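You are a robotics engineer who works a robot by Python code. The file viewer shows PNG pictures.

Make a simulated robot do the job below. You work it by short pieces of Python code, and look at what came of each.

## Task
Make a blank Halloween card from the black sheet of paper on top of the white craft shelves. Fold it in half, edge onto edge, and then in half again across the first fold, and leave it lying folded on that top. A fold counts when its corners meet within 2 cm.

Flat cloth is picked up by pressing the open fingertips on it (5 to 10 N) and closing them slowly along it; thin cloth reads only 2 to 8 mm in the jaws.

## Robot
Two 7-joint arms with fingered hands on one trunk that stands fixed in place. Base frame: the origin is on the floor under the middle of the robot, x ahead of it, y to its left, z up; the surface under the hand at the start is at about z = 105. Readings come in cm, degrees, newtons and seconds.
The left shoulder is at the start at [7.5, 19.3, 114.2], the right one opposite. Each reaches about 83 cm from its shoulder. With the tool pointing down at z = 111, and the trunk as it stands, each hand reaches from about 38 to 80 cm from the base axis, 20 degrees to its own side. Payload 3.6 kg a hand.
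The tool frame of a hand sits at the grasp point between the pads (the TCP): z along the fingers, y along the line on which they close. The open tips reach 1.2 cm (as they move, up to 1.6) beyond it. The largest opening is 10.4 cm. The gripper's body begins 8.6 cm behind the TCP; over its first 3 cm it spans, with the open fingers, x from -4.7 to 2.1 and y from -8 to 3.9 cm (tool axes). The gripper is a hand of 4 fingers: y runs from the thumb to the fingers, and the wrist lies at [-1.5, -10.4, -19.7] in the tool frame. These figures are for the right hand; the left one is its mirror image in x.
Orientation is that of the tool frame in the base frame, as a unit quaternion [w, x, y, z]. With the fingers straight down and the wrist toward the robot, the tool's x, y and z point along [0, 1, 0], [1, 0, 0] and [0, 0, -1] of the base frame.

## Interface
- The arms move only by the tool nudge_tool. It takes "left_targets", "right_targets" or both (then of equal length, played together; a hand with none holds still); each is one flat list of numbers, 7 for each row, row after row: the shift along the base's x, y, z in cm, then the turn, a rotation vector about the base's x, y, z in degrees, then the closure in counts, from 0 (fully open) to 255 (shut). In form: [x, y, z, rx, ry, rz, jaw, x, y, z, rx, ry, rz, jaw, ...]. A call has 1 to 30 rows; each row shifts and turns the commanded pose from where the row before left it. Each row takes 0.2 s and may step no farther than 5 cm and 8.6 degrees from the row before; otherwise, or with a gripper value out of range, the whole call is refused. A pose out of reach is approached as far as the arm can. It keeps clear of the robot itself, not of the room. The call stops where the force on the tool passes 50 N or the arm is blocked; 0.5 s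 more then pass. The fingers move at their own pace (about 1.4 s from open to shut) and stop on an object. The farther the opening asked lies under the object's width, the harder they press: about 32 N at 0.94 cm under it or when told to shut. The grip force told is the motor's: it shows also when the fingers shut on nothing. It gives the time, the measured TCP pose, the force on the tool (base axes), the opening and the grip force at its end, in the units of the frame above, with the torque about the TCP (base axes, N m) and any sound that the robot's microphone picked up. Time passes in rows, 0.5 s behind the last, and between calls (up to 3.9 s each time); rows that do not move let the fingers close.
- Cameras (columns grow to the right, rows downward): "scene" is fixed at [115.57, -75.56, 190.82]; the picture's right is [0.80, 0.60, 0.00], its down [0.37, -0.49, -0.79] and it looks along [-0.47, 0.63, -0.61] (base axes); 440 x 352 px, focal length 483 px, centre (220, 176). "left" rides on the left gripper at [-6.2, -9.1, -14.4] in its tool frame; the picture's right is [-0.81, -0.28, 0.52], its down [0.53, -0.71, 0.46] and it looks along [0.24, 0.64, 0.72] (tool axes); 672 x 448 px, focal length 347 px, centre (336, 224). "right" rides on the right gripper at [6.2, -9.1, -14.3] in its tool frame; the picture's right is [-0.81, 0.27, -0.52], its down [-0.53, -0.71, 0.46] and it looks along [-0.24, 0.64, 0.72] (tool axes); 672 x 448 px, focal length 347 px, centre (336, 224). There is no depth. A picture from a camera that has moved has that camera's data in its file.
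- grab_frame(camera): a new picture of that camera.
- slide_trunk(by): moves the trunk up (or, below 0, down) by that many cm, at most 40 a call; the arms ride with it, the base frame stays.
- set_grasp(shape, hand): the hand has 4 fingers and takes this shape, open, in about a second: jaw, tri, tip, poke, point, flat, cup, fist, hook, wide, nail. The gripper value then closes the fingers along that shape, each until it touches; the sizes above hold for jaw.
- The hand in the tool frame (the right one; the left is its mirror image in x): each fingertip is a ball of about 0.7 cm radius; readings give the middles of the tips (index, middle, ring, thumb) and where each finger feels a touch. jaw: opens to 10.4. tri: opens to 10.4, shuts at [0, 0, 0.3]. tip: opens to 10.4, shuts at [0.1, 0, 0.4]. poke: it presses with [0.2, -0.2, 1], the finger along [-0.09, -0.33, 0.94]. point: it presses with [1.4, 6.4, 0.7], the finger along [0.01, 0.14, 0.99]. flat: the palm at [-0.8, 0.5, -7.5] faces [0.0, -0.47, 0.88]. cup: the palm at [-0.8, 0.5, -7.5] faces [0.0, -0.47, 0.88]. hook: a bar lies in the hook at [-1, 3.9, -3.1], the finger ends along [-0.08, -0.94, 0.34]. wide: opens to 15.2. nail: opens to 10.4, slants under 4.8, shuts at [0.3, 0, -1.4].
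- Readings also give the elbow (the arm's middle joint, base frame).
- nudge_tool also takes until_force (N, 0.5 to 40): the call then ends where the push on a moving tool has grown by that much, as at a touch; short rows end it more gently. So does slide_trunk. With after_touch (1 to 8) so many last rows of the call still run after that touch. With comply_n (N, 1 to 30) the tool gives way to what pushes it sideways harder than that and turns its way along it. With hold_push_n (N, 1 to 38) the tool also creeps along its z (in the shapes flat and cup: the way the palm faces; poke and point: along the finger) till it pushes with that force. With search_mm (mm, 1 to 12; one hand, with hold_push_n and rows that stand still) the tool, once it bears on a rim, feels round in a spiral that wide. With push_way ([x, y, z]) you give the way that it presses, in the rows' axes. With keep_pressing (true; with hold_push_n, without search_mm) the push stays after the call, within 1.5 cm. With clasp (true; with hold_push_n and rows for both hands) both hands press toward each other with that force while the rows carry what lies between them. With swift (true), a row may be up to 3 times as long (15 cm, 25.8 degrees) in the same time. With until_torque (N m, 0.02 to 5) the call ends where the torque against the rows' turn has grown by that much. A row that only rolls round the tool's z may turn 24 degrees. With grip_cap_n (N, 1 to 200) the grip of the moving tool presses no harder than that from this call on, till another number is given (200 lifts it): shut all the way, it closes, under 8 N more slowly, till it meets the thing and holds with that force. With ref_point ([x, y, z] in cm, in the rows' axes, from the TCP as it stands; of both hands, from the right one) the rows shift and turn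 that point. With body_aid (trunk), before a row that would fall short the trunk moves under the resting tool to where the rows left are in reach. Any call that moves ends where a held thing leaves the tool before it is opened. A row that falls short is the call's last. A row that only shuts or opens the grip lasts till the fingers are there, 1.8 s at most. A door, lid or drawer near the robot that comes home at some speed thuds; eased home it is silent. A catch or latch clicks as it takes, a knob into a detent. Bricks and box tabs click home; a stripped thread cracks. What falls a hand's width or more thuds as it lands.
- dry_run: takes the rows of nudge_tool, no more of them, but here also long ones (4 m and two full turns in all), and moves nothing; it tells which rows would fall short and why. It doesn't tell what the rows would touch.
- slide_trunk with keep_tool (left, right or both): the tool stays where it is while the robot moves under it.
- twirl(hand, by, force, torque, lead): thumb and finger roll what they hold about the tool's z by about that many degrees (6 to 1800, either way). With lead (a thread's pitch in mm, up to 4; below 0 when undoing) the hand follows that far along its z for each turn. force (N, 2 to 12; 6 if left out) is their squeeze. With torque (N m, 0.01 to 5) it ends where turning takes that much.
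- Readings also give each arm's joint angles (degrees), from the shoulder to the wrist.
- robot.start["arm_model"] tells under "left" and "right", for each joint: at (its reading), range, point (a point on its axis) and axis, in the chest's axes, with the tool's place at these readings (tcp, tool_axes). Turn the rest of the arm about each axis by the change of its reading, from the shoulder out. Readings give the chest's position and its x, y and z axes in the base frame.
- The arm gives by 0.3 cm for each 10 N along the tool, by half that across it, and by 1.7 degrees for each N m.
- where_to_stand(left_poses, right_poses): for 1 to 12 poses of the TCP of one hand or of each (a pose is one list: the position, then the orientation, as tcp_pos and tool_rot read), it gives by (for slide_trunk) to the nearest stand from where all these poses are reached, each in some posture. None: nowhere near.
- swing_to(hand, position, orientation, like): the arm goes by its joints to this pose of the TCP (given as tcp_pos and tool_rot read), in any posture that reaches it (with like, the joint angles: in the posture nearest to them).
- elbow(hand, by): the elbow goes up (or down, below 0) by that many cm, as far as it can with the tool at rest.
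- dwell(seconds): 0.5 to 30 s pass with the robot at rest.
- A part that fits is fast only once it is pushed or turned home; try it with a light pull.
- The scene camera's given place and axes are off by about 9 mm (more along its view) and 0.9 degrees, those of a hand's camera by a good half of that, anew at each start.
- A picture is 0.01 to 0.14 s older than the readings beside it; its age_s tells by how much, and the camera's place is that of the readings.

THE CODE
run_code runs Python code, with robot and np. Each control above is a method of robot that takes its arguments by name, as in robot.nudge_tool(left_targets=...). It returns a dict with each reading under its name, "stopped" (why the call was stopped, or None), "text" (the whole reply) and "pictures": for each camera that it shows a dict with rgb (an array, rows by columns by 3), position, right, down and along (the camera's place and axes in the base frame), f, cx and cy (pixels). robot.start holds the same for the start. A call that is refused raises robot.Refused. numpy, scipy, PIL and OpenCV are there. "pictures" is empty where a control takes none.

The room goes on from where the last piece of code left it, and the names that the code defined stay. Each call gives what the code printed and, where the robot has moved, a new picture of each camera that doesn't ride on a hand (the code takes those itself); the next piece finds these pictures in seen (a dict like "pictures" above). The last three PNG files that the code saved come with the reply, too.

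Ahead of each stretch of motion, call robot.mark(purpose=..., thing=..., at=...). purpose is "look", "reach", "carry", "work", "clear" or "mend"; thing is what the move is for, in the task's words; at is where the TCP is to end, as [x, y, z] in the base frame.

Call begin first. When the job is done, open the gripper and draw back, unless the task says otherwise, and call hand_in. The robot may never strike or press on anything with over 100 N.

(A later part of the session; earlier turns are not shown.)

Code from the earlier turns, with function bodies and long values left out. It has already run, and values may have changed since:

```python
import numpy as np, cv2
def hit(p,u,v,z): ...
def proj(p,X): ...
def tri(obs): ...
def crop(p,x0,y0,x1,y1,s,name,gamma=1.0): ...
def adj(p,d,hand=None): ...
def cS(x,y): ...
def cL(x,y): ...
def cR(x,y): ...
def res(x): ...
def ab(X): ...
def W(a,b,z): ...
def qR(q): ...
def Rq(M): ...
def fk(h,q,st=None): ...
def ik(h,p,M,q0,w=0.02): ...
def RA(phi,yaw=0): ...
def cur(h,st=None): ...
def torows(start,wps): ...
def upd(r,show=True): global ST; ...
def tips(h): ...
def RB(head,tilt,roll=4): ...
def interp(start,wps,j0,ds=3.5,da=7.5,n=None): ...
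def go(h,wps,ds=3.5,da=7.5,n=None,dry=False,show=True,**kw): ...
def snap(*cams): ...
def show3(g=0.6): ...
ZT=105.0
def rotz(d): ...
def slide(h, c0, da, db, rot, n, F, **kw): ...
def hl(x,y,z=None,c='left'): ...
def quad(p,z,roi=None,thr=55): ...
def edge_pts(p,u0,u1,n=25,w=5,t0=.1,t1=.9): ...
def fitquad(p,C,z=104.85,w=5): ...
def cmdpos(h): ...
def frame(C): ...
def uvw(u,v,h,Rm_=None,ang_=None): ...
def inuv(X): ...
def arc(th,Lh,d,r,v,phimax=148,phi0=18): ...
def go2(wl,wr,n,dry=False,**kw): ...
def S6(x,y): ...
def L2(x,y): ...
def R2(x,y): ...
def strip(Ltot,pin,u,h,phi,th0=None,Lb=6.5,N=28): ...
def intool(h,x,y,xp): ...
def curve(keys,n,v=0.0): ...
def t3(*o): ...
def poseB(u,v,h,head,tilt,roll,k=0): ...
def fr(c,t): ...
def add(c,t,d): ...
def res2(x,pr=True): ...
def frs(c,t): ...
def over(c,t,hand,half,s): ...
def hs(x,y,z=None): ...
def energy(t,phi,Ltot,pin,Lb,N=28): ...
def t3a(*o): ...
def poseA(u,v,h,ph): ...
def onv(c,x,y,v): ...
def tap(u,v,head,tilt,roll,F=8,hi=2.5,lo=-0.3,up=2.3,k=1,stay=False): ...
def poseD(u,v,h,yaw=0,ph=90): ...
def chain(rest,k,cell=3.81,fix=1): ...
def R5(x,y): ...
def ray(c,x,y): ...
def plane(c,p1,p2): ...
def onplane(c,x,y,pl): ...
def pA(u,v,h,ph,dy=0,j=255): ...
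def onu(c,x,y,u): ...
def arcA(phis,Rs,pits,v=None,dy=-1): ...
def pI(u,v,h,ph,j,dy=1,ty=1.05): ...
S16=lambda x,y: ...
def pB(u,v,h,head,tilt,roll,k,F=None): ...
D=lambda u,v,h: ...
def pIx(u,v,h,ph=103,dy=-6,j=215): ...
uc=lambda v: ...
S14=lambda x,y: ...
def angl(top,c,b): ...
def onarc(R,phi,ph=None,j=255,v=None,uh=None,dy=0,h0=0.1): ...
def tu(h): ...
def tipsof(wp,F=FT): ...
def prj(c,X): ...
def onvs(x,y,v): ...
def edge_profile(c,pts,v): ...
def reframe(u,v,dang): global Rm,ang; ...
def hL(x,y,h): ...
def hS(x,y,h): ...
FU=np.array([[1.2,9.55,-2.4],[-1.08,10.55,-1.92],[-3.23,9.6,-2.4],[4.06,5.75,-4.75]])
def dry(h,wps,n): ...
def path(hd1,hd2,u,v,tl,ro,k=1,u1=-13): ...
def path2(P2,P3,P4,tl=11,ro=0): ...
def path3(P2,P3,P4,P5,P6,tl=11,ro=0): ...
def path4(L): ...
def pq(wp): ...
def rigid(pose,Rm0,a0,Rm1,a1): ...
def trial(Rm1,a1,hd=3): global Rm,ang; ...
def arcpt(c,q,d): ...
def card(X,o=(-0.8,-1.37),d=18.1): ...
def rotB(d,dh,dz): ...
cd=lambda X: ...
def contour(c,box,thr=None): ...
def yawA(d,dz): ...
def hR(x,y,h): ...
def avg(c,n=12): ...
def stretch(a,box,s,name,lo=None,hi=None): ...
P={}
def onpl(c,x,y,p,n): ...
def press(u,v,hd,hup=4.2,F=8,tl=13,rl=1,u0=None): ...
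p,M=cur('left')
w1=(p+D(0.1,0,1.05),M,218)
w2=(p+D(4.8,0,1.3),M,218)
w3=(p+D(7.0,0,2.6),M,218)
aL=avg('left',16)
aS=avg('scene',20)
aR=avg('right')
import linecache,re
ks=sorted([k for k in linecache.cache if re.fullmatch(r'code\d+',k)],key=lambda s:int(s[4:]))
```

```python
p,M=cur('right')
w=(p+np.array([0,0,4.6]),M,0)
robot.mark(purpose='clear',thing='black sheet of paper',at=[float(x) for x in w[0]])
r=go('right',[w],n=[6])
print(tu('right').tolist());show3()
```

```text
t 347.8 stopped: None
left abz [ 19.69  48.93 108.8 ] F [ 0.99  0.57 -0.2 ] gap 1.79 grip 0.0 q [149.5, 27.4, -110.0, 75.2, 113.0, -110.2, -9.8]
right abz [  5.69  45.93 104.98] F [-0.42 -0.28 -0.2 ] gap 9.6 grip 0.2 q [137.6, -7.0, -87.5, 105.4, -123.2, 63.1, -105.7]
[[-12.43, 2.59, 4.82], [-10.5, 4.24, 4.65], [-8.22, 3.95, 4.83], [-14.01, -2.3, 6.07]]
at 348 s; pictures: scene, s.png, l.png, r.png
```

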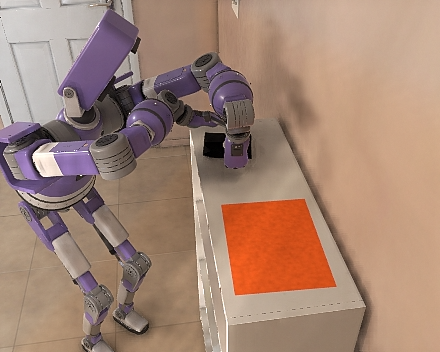

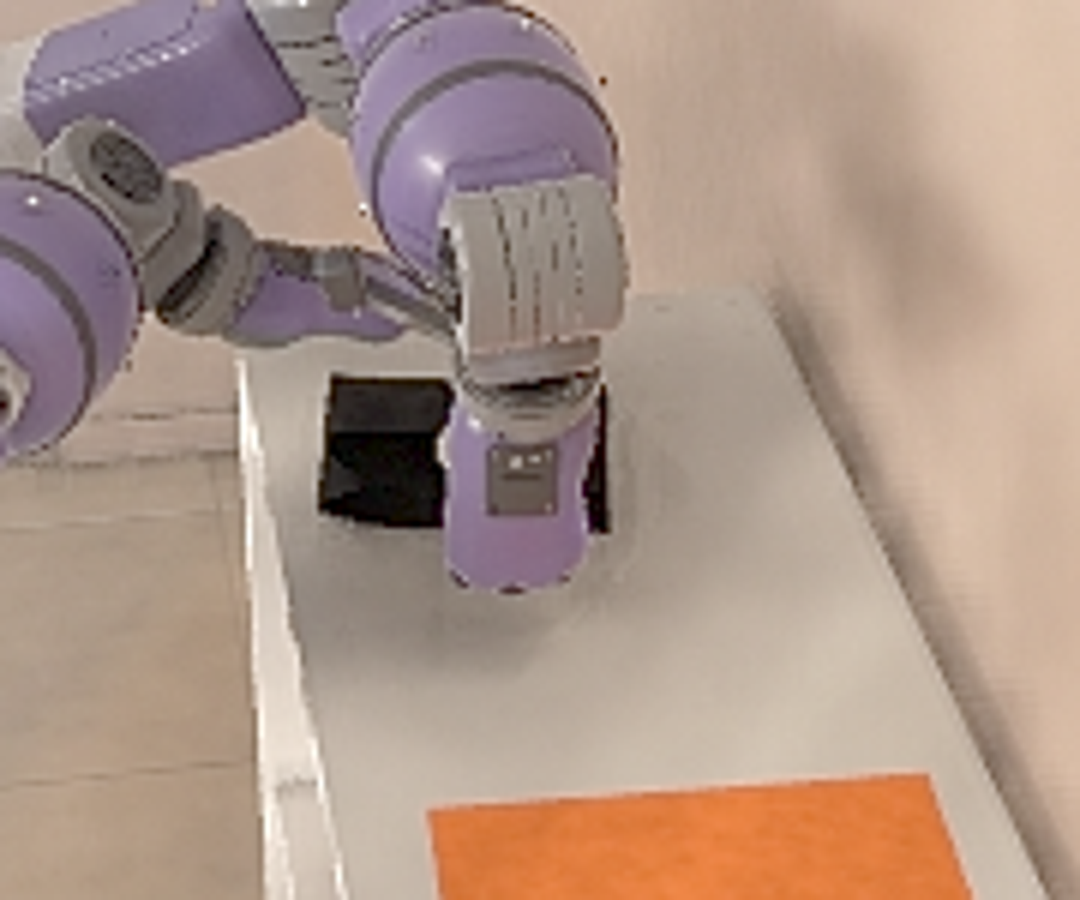

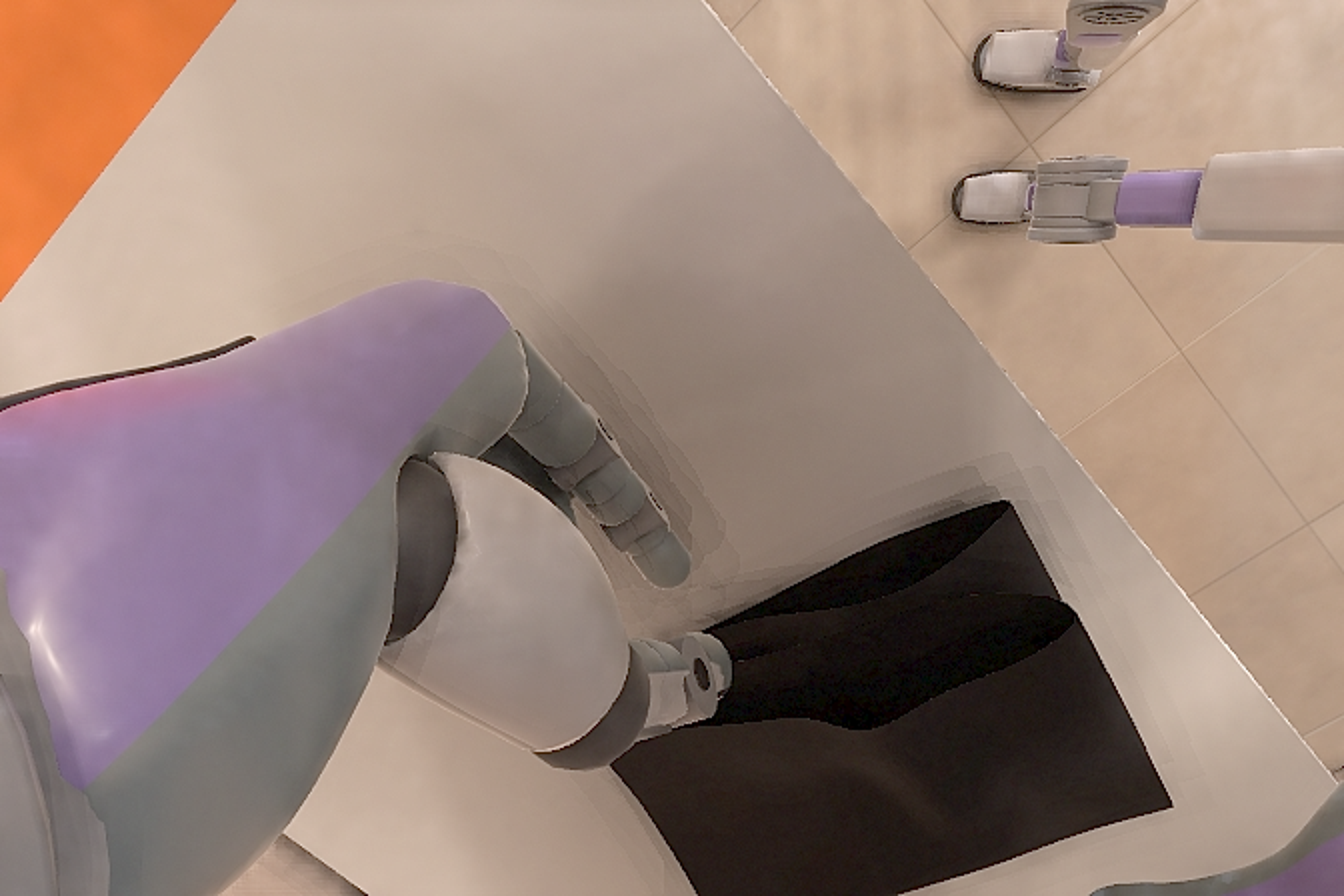

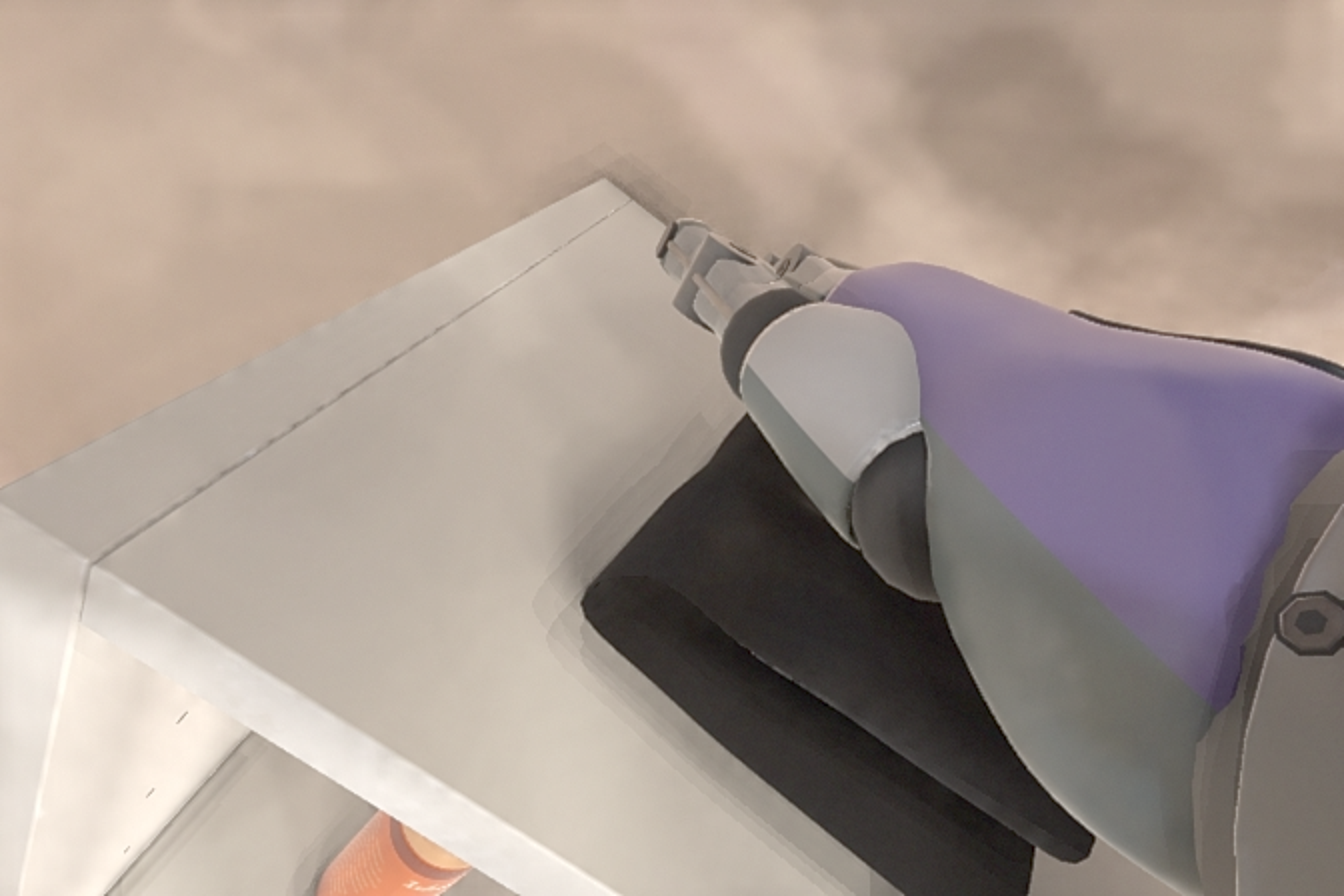

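```python
aL=avg('left',16);aS=avg('scene',20);aR=avg('right')
stretch(aL,(290,240,600,448),5,'l.png');stretch(aS,(195,120,270,165),14,'s.png');stretch(aR,(280,195,560,448),5,'r.png')
print('flap near',t3(L2(1076,617),R2(1085,853)))
print('nose near',t3(L2(1172,806),R2(590,590)))
for h in [0.15,0.6,1]: print('base near',hL(1010,503,h))
print('scene base near',hS(320,511,0.6),'flap near',t3(L2(1076,617),S6(330,433)),'far',hS(610,532,0.1))
```

```text
0.083333336 31.227083
0.0 45.57694
2.777778 41.527775
flap near (array([-0.87, -8.45,  4.57]), [array([ 0.5, -1.4]), array([-0.4, -2.2])])
nose near (array([-10.85,  -8.31,   1.73]), [array([ 0.2, -4.7]), array([ 1.4, -6.7])])
base near [-0.23 -9.    0.15]
base near [ 0.05 -8.95  0.6 ]
base near [ 0.3  -8.91  1.  ]
scene base near [ 0.15 -8.99  0.6 ] flap near (array([-0.79, -8.38,  4.73]), [array([-0.1,  0. ]), array([-0., -0.])]) far [1.75 5.72 0.1 ]
at 348 s; pictures: l.png, s.png, r.png
```

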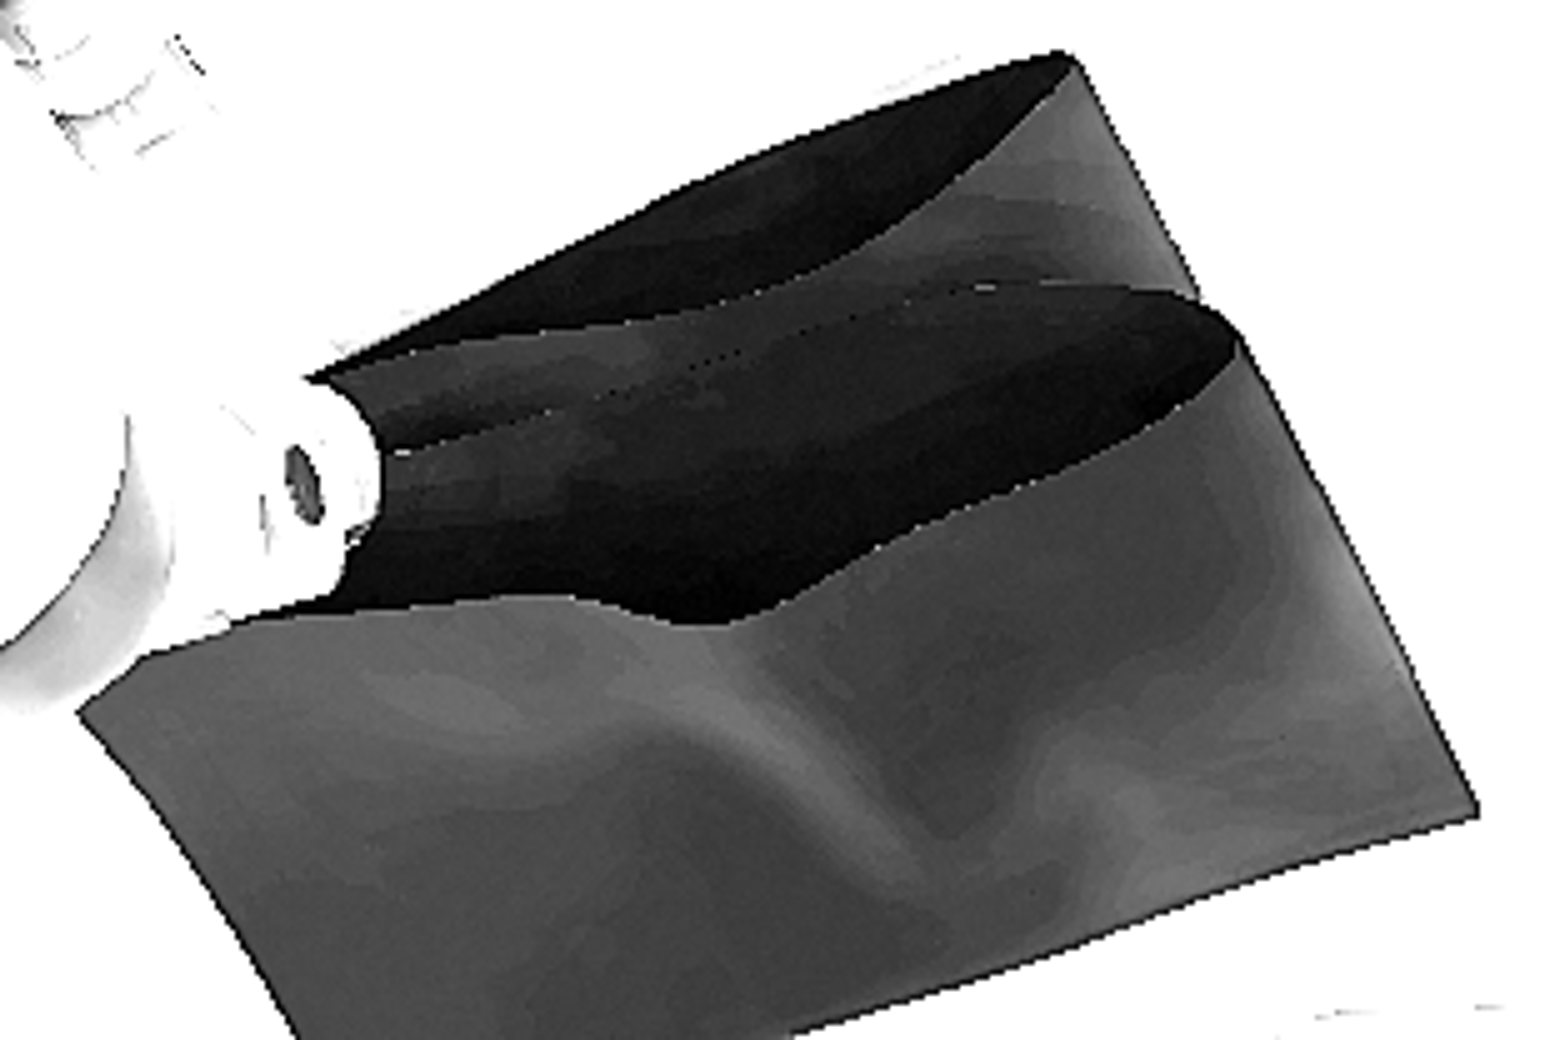

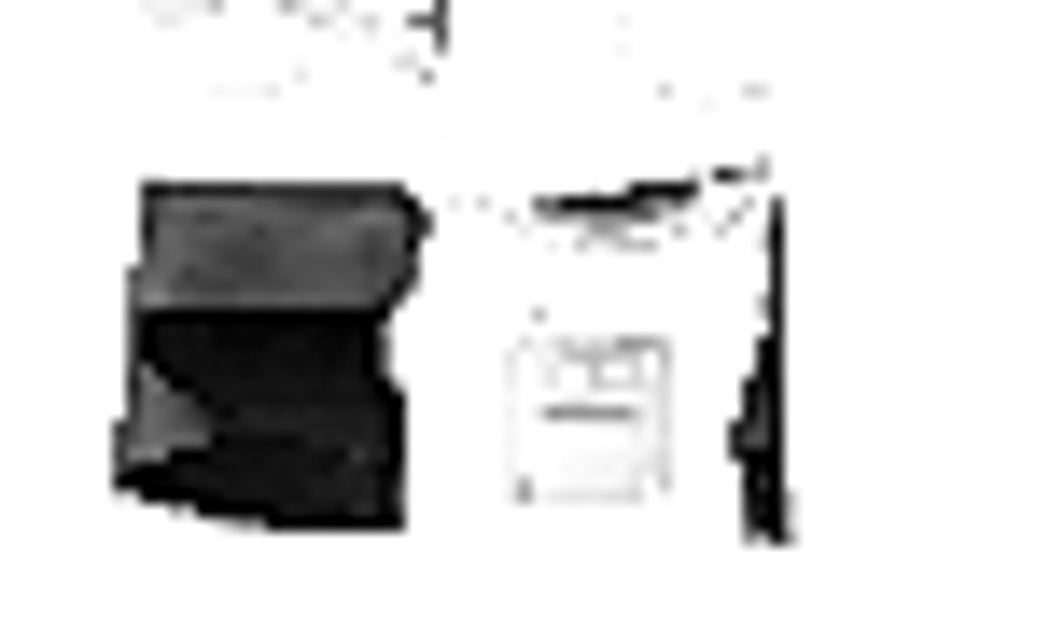

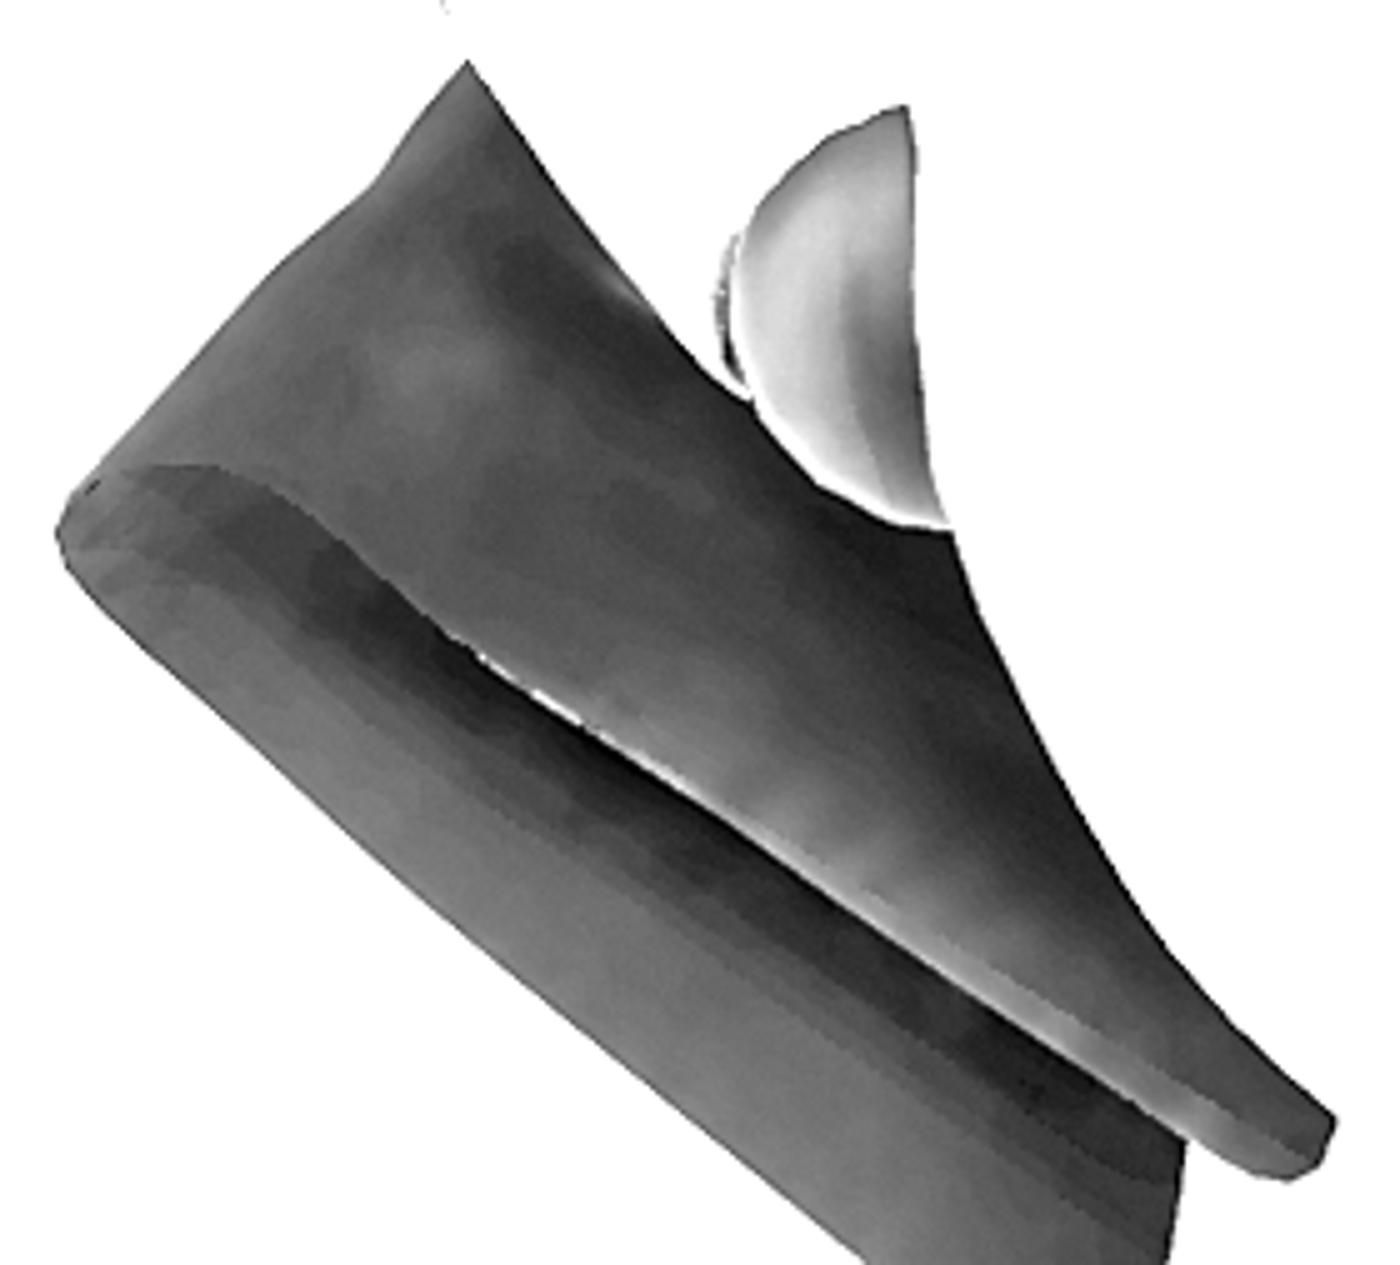

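```python
p,M=cur('left')
wa=(p+D(0.5,5.0,1.0),M,218);wb=(p+D(1.0,11.0,2.5),M,218)
print(dry('left',[wa,wb],[2,2]),ab(wb[0]))
```

```text
left hand would fall short: row 2, 3, 4 (row 2: the arm would meet the other arm; short by 0.9 cm and 0.0 degrees; no clear posture reaches the last pose from here; it do [ 22.09  59.71 111.3 ]
at 348 s; pictures: scene
```

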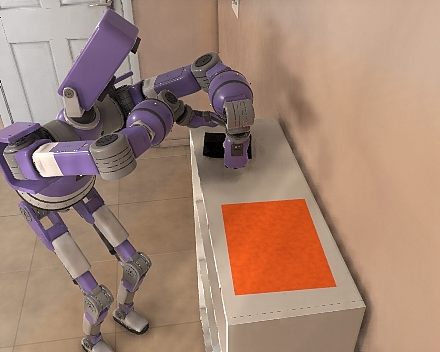

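```python
def camof(h,pos,M):
    p0,M0=cur(h);c=P[h]
    T=M@M0.T
    return dict(position=pos+T@(np.array(c['position'])-p0),right=T@np.array(c['right']),down=T@np.array(c['down']),along=T@np.array(c['along']),f=c['f'],cx=c['cx'],cy=c['cy'])
def prj(c,X):
    d=np.array(X)-np.array(c['position']);z=d@np.array(c['along'])
    return np.array([c['cx']+c['f']*(d@np.array(c['right']))/z,c['cy']+c['f']*(d@np.array(c['down']))/z])
pts={'bn':(0,-9,0.6),'fn':(-0.8,-8.4,4.6),'bf':(1.8,5.8,0.1),'ff':(1.3,5.8,3),'nn':(-11,-8,1),'nf':(-9.3,7,1)}
for args,argsB in [((-6,6,12,130),(-7,-9,9,28,14,0,1,FU)),((-6,6,14,120),(-5,-12,9,30,14,0,1,FU)),((-8,4,14,135),(-5,-12,9,30,14,0,1,FU))]:
    wl=pA(*args,0,255);wr=pB(*argsB)
    c=camof('left',wl[0],wl[1]);c2=camof('right',wr[0],wr[1])
    print(args,{k:np.round(prj(c,uvw(*v))*2).tolist() for k,v in pts.items()},np.round(inuv(c['position']),1))
    print('   R',{k:np.round(prj(c2,uvw(*v))*2).tolist() for k,v in pts.items()},np.round(inuv(c2['position']),1))
    p,M=cur('right');pl,Ml=cur('left')
    a=dict(left_targets=torows(cur('left'),interp(cur('left'),[(pl+np.array([0,0,7.]),Ml,230),wl],218,n=[3,6])),right_targets=torows(cur('right'),interp(cur('right'),[(p+np.array([0,0,3.]),M,0),wr],0,n=[2,7])))
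    print('   ',robot.dry_run(**a)['text'].split('\n')[0][:300])
```

```text
(-6, 6, 12, 130) {'bn': [996.0, 163.0], 'fn': [1023.0, 159.0], 'bf': [645.0, 352.0], 'ff': [633.0, 361.0], 'nn': [1144.0, 433.0], 'nf': [762.0, 594.0]} [-3.  -0.1 28.7]
   R {'bn': [782.0, 610.0], 'fn': [845.0, 531.0], 'bf': [896.0, 519.0], 'ff': [929.0, 482.0], 'nn': [618.0, 391.0], 'nf': [780.0, 363.0]} [ -3.  -31.5  16.5]
    right hand would fall short: row 2 (row 2: the arm would meet the other arm; short by 0.6 cm and 0.0 degrees; another posture of the arm reaches the last pose; with body_aid the robot looks for a place from which the rows are in reach)
(-6, 6, 14, 120) {'bn': [1013.0, 233.0], 'fn': [1029.0, 223.0], 'bf': [692.0, 399.0], 'ff': [679.0, 401.0], 'nn': [1166.0, 481.0], 'nf': [793.0, 629.0]} [-6.  -0.1 31. ]
   R {'bn': [776.0, 545.0], 'fn': [833.0, 470.0], 'bf': [890.0, 486.0], 'ff': [921.0, 449.0], 'nn': [632.0, 349.0], 'nf': [784.0, 340.0]} [ -0.2 -34.3  16.5]
    right hand would fall short: row 2, 9 (row 2: the arm would meet the other arm; short by 0.6 cm and 0.0 degrees; the last pose is in reach with the trunk moved by 5.0 cm; with body_aid the robot looks for a place from which the rows are in reach)
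(-8, 4, 14, 135) {'bn': [896.0, 138.0], 'fn': [910.0, 139.0], 'bf': [577.0, 318.0], 'ff': [563.0, 328.0], 'nn': [1025.0, 389.0], 'nf': [691.0, 542.0]} [-3.6 -2.1 30.4]
   R {'bn': [776.0, 545.0], 'fn': [833.0, 470.0], 'bf': [890.0, 486.0], 'ff': [921.0, 449.0], 'nn': [632.0, 349.0], 'nf': [784.0, 340.0]} [ -0.2 -34.3  16.5]
    right hand would fall short: row 2, 9 (row 2: the arm would meet the other arm; short by 0.6 cm and 0.0 degrees; the last pose is in reach with the trunk moved by 5.0 cm; with body_aid the robot looks for a place from which the rows are in reach)
at 348 s; pictures: scene
```

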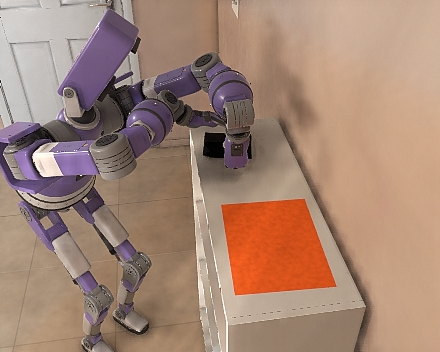

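```python
wl=pA(-6,6,12,130,0,255);wr=pB(-7,-9,9,28,14,0,1,FU)
p,M=cur('right');pl,Ml=cur('left')
WL=[(pl+np.array([0,0,8.]),Ml,230),wl];WR=[(p,M,0),(p+D(0,-0.5,2.5),M,0),wr]
a=dict(left_targets=torows(cur('left'),interp(cur('left'),WL,218,n=[3,6])),right_targets=torows(cur('right'),interp(cur('right'),WR,0,n=[2,2,5])))
txt=robot.dry_run(**a)['text'].split('\n')[0];print(txt[:300])
if txt.startswith('every row'):
    robot.mark(purpose='clear',thing='black sheet of paper',at=[float(x) for x in wl[0]])
    r=go2(WL,WR,([3,6],[2,2,5]))
    print(tu('left').tolist(),tu('right').tolist());show3()
```

```text
every row is in reach
t 350.1 stopped: None
left abz [ 10.54  56.79 117.09] F [ 0.71  0.42 -0.5 ] gap 0.0 grip 4.7 q [162.7, 45.0, -113.5, 73.2, 114.4, -108.7, -27.1]
right abz [  9.91  32.22 109.74] F [-0.35  0.49  0.4 ] gap 9.6 grip 0.0 q [143.7, 16.7, -81.5, 132.2, -108.9, 57.4, -113.7]
[[-5.65, 5.81, 11.38], [-2.96, 6.94, 16.02], [-2.64, 8.58, 16.83], [-6.35, 5.98, 12.25]] [[-8.31, -11.37, 9.4], [-6.79, -9.34, 9.25], [-4.51, -9.1, 9.48], [-8.78, -16.49, 10.69]]
at 350 s; pictures: scene, s.png, l.png, r.png
```

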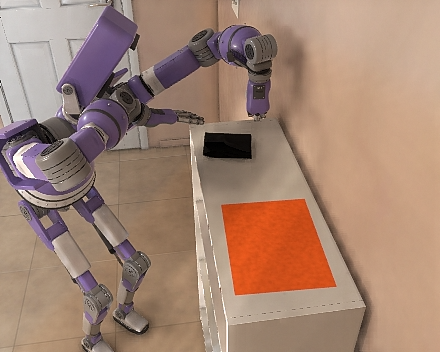

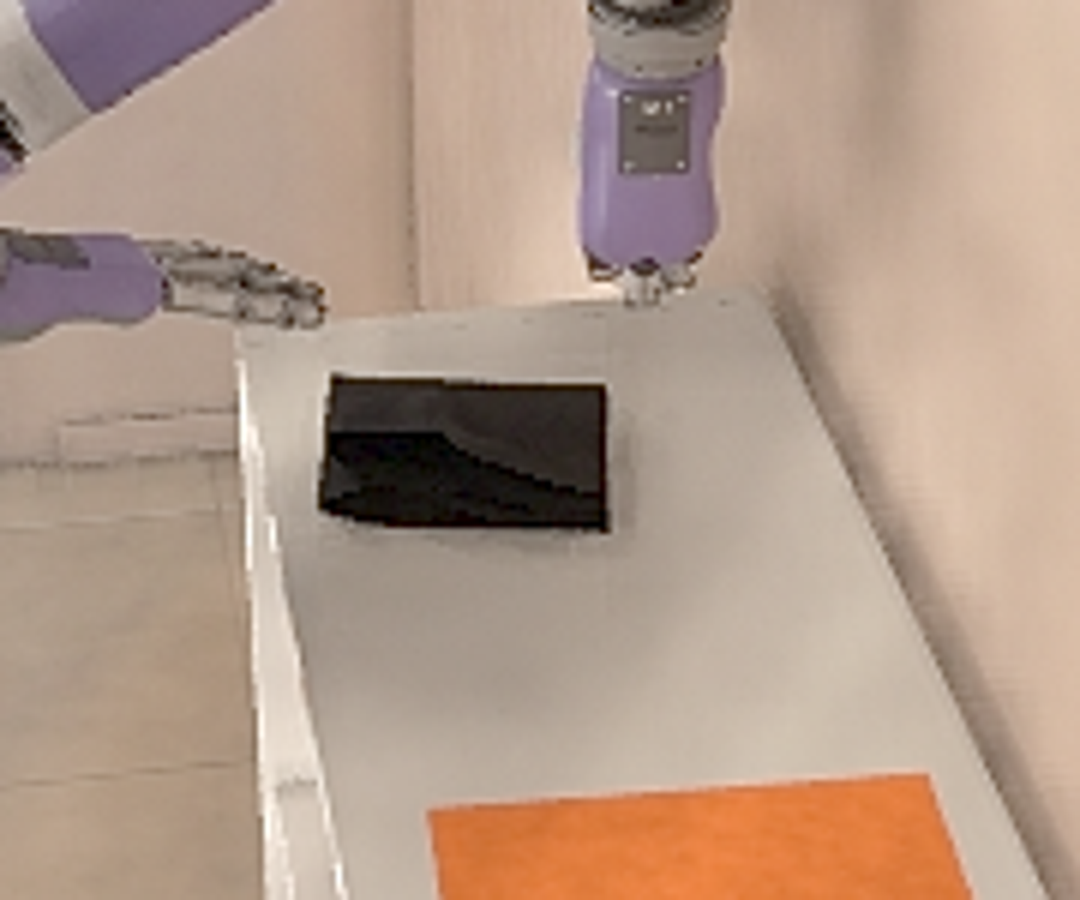

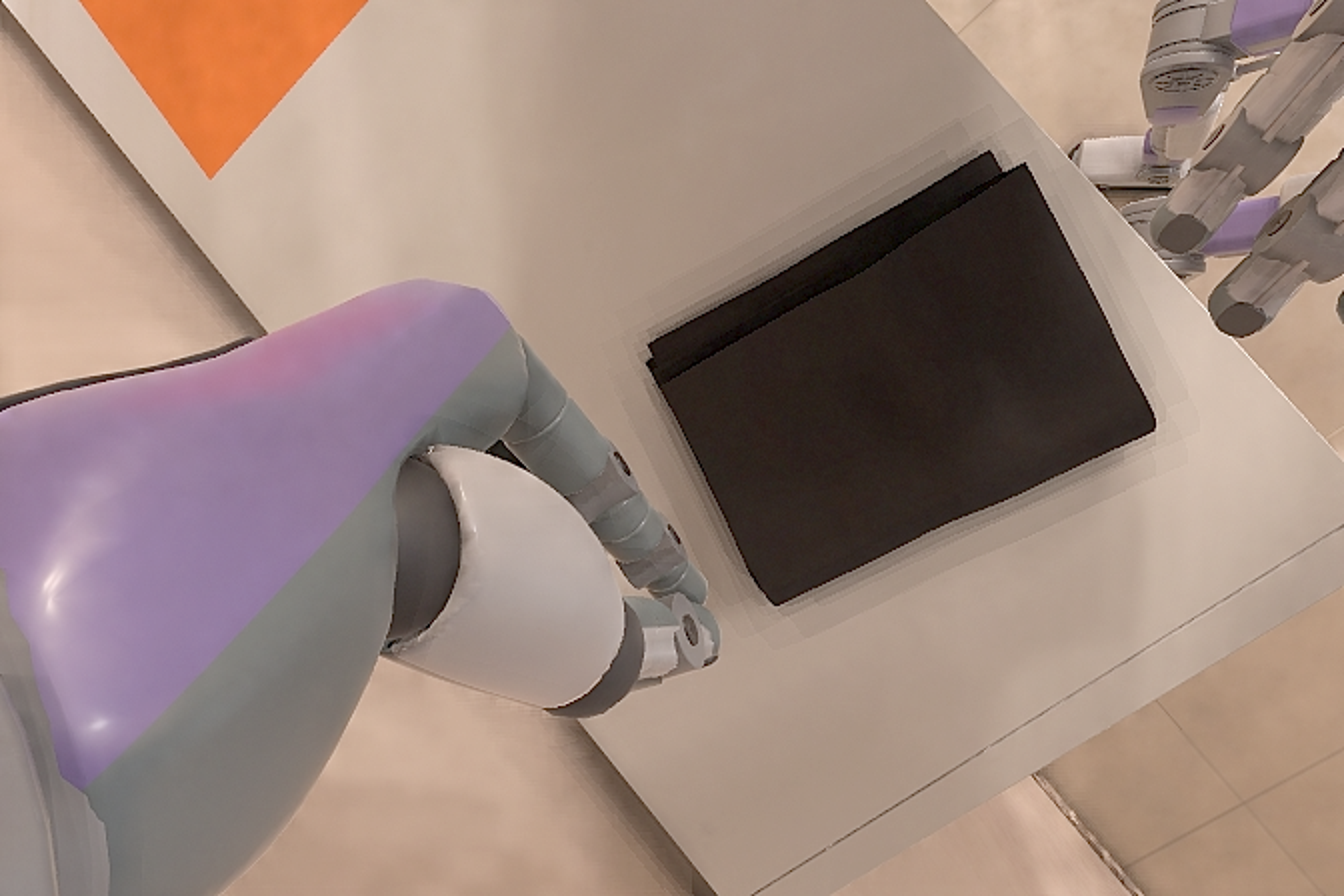

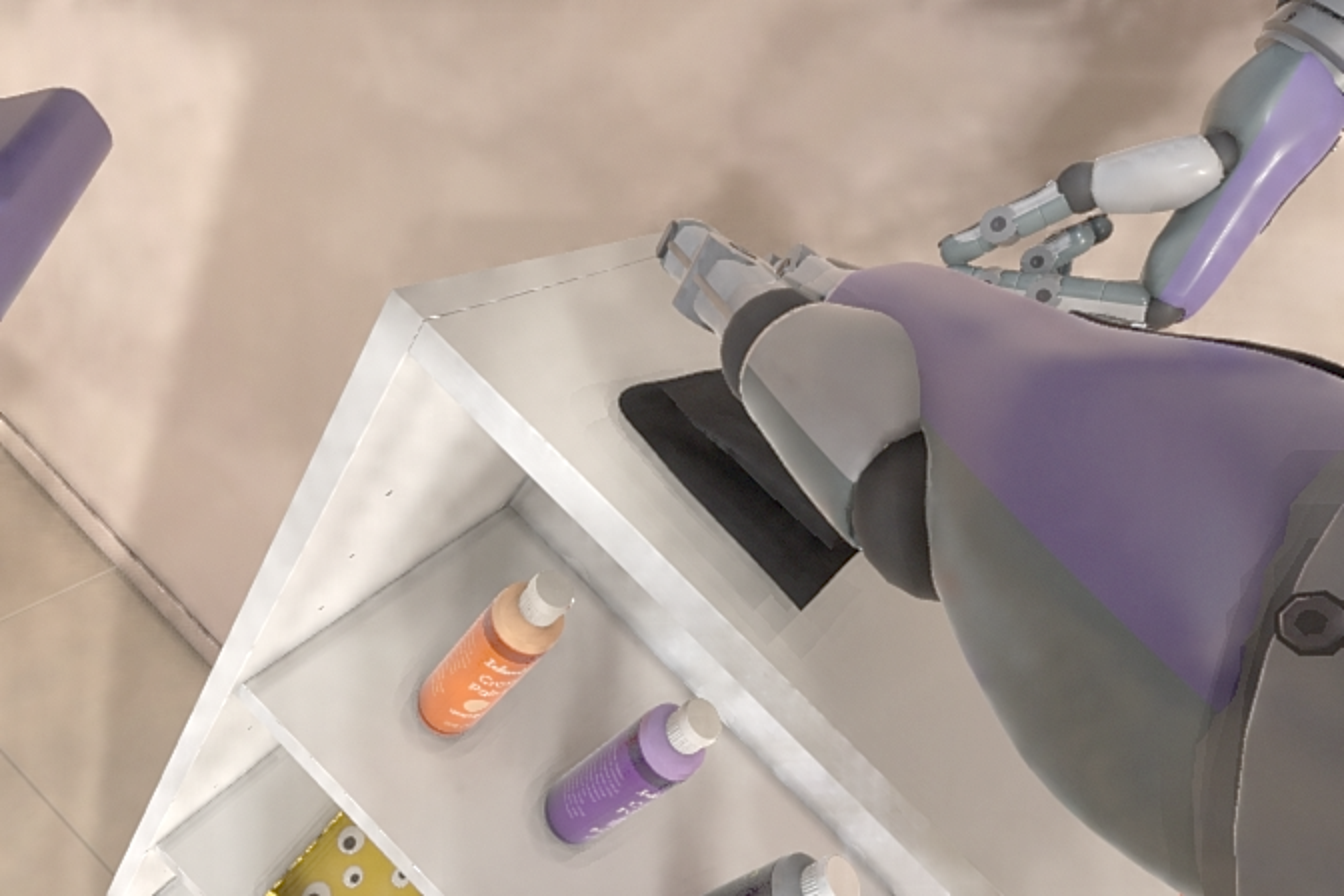

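```python
aL=avg('left',24);aS=avg('scene',40);aR=avg('right',16)
stretch(aL,(310,65,590,315),5,'l.png');stretch(aS,(198,128,258,164),20,'s.png');stretch(aR,(300,175,440,315),8,'r.png')
```

```text
0.16666667 18.470833
0.047666665 24.293104
3.2708333 51.227036
at 350 s; pictures: l.png, s.png, r.png
```

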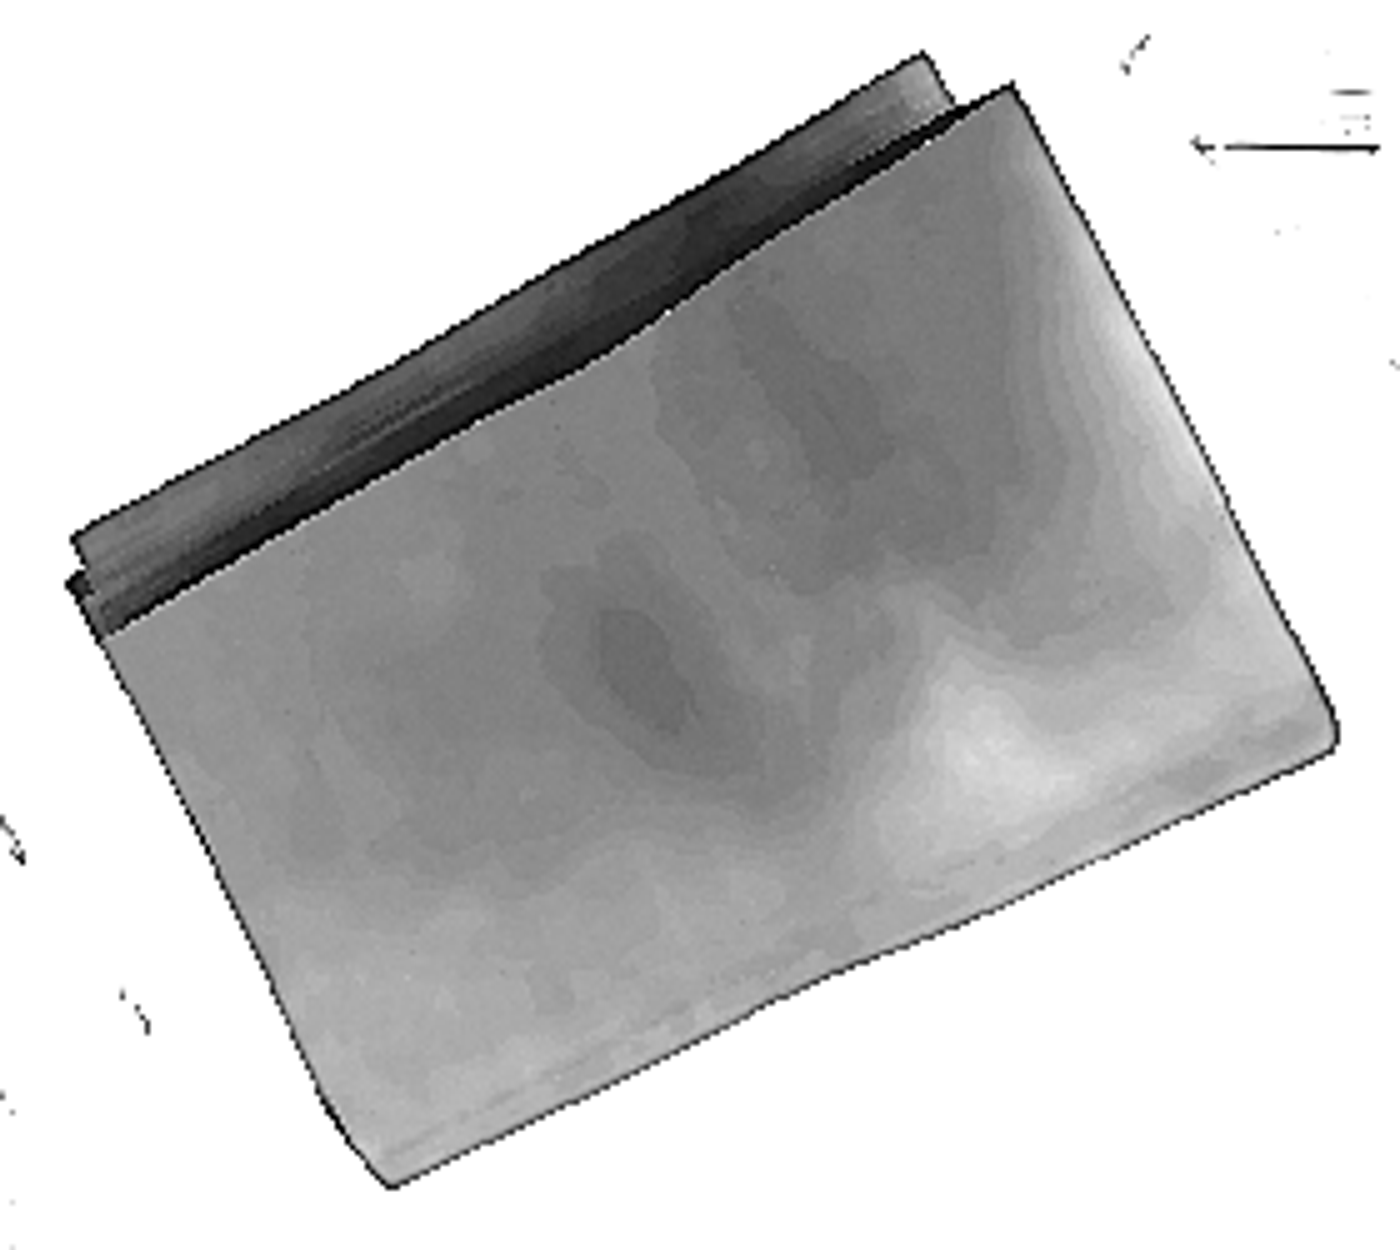

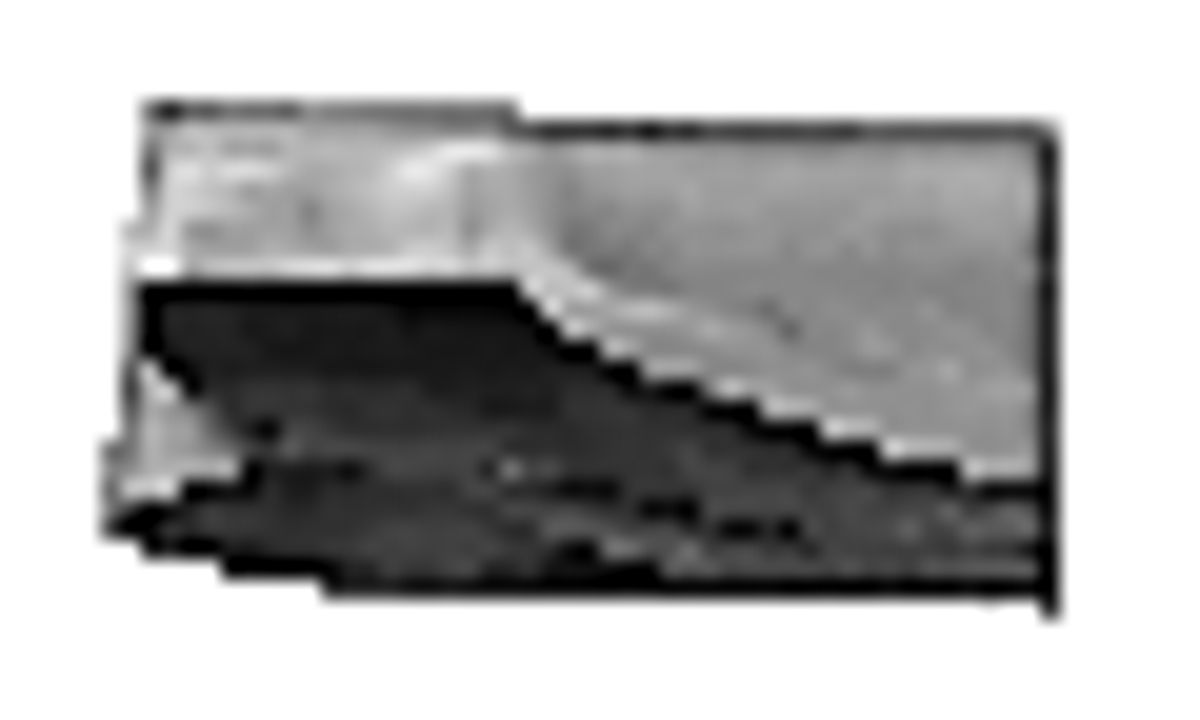

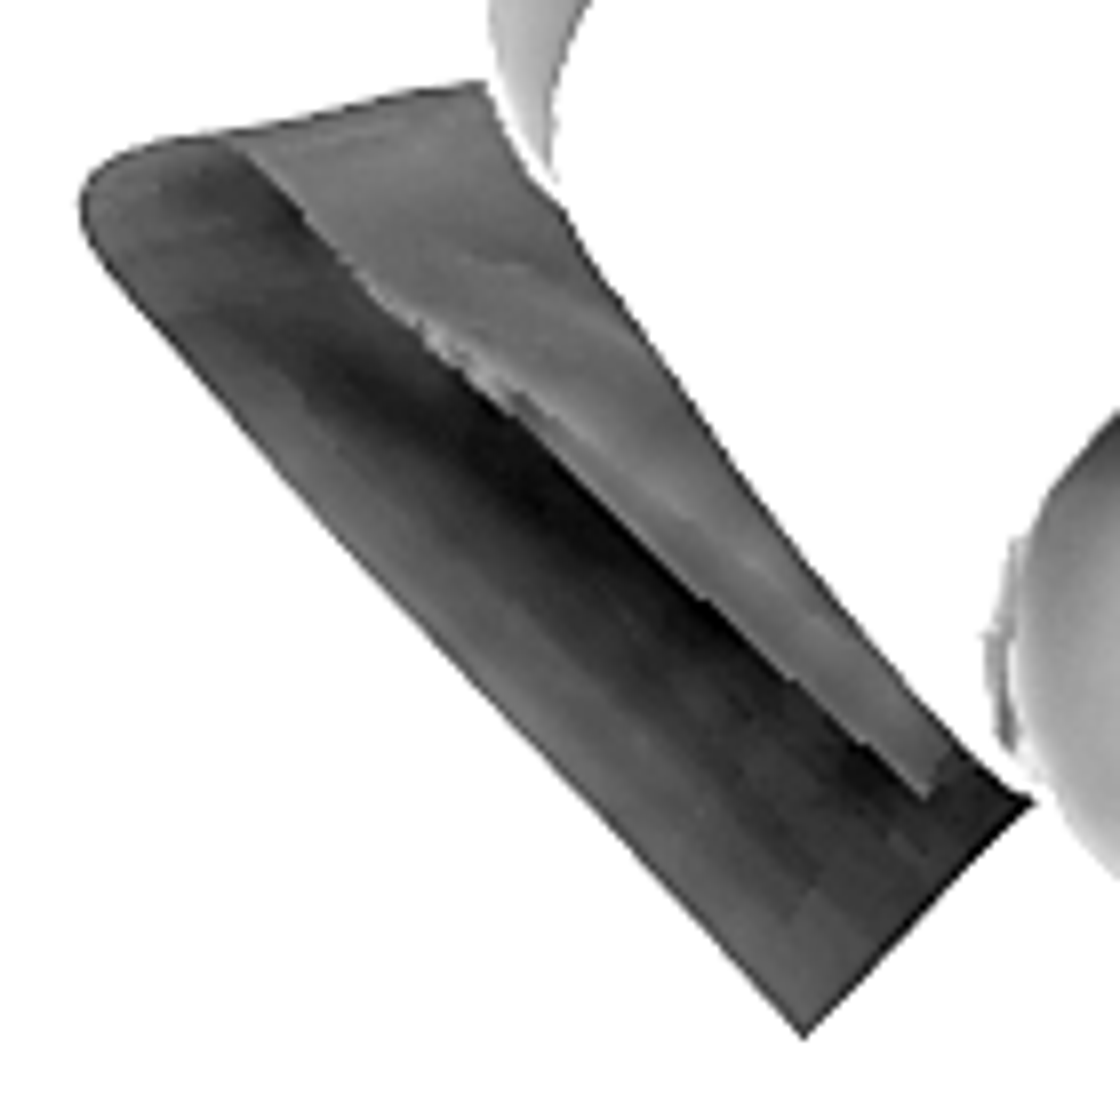

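```python
Lz=lambda X,Y:(P['left'],310+X/5,65+Y/5)
Sz=lambda X,Y:(P['scene'],198+X/20,128+Y/20)
Rz=lambda X,Y:(P['right'],300+X/8,175+Y/8)
def hz(o,h): return np.round(inuv(hit(o[0],o[1],o[2],ZT+h)),2)
print('base near',t3(Lz(923,52),Rz(805,1038))[0],t3(Lz(923,52),Sz(100,530))[0])
print('flap near',t3(Lz(1013,84),Rz(945,760))[0],t3(Lz(1013,84),Sz(135,285))[0])
print('L1',hz(Lz(66,583),0.1),'L2',hz(Lz(73,538),0.3),t3(Lz(73,538),Sz(1058,610)))
print('L3',hz(Lz(85,603),0.6),t3(Lz(85,603),Sz(1055,545)),'L4',t3(Lz(105,640),Sz(1055,480)))
print('ridge',t3(Lz(590,365),Sz(520,280)))
print('nose near',t3(Lz(1338,740),Rz(82,200)),'nose far',hz(Lz(392,1188),1.5),t3(Lz(392,1188),Sz(1055,125)))
print('nose mid',hz(Lz(860,965),1.5))
```

```text
base near [ 0.64 -8.77  1.2 ] [ 0.69 -8.94  1.17]
flap near [-0.63 -8.46  4.18] [-0.71 -8.37  4.71]
L1 [1.63 6.04 0.1 ] L2 [2.15 5.49 0.3 ] (array([2.13, 5.45, 0.44]), [array([ 0. , -0.1]), array([-0., -0.])])
L3 [1.1  5.85 0.6 ] (array([1.06, 5.62, 0.93]), [array([ 1.6, -1.1]), array([ 0.5, -0.1])]) L4 (array([0.3 , 5.6 , 1.59]), [array([ 1. , -0.7]), array([ 0.3, -0.1])])
ridge (array([-0.67, -2.51,  4.73]), [array([ 1.7, -1. ]), array([0.4, 0. ])])
nose near (array([-10.55,  -8.34,   1.09]), [array([-0.8, -0.7]), array([-0.4, -0.7])]) nose far [-9.54  6.6   1.5 ] (array([-9.45,  6.37,  1.76]), [array([ 1.7, -1.3]), array([ 0.5, -0.1])])
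nose mid [-10.03  -1.26   1.5 ]
at 350 s; pictures: none, as the robot has not moved
```

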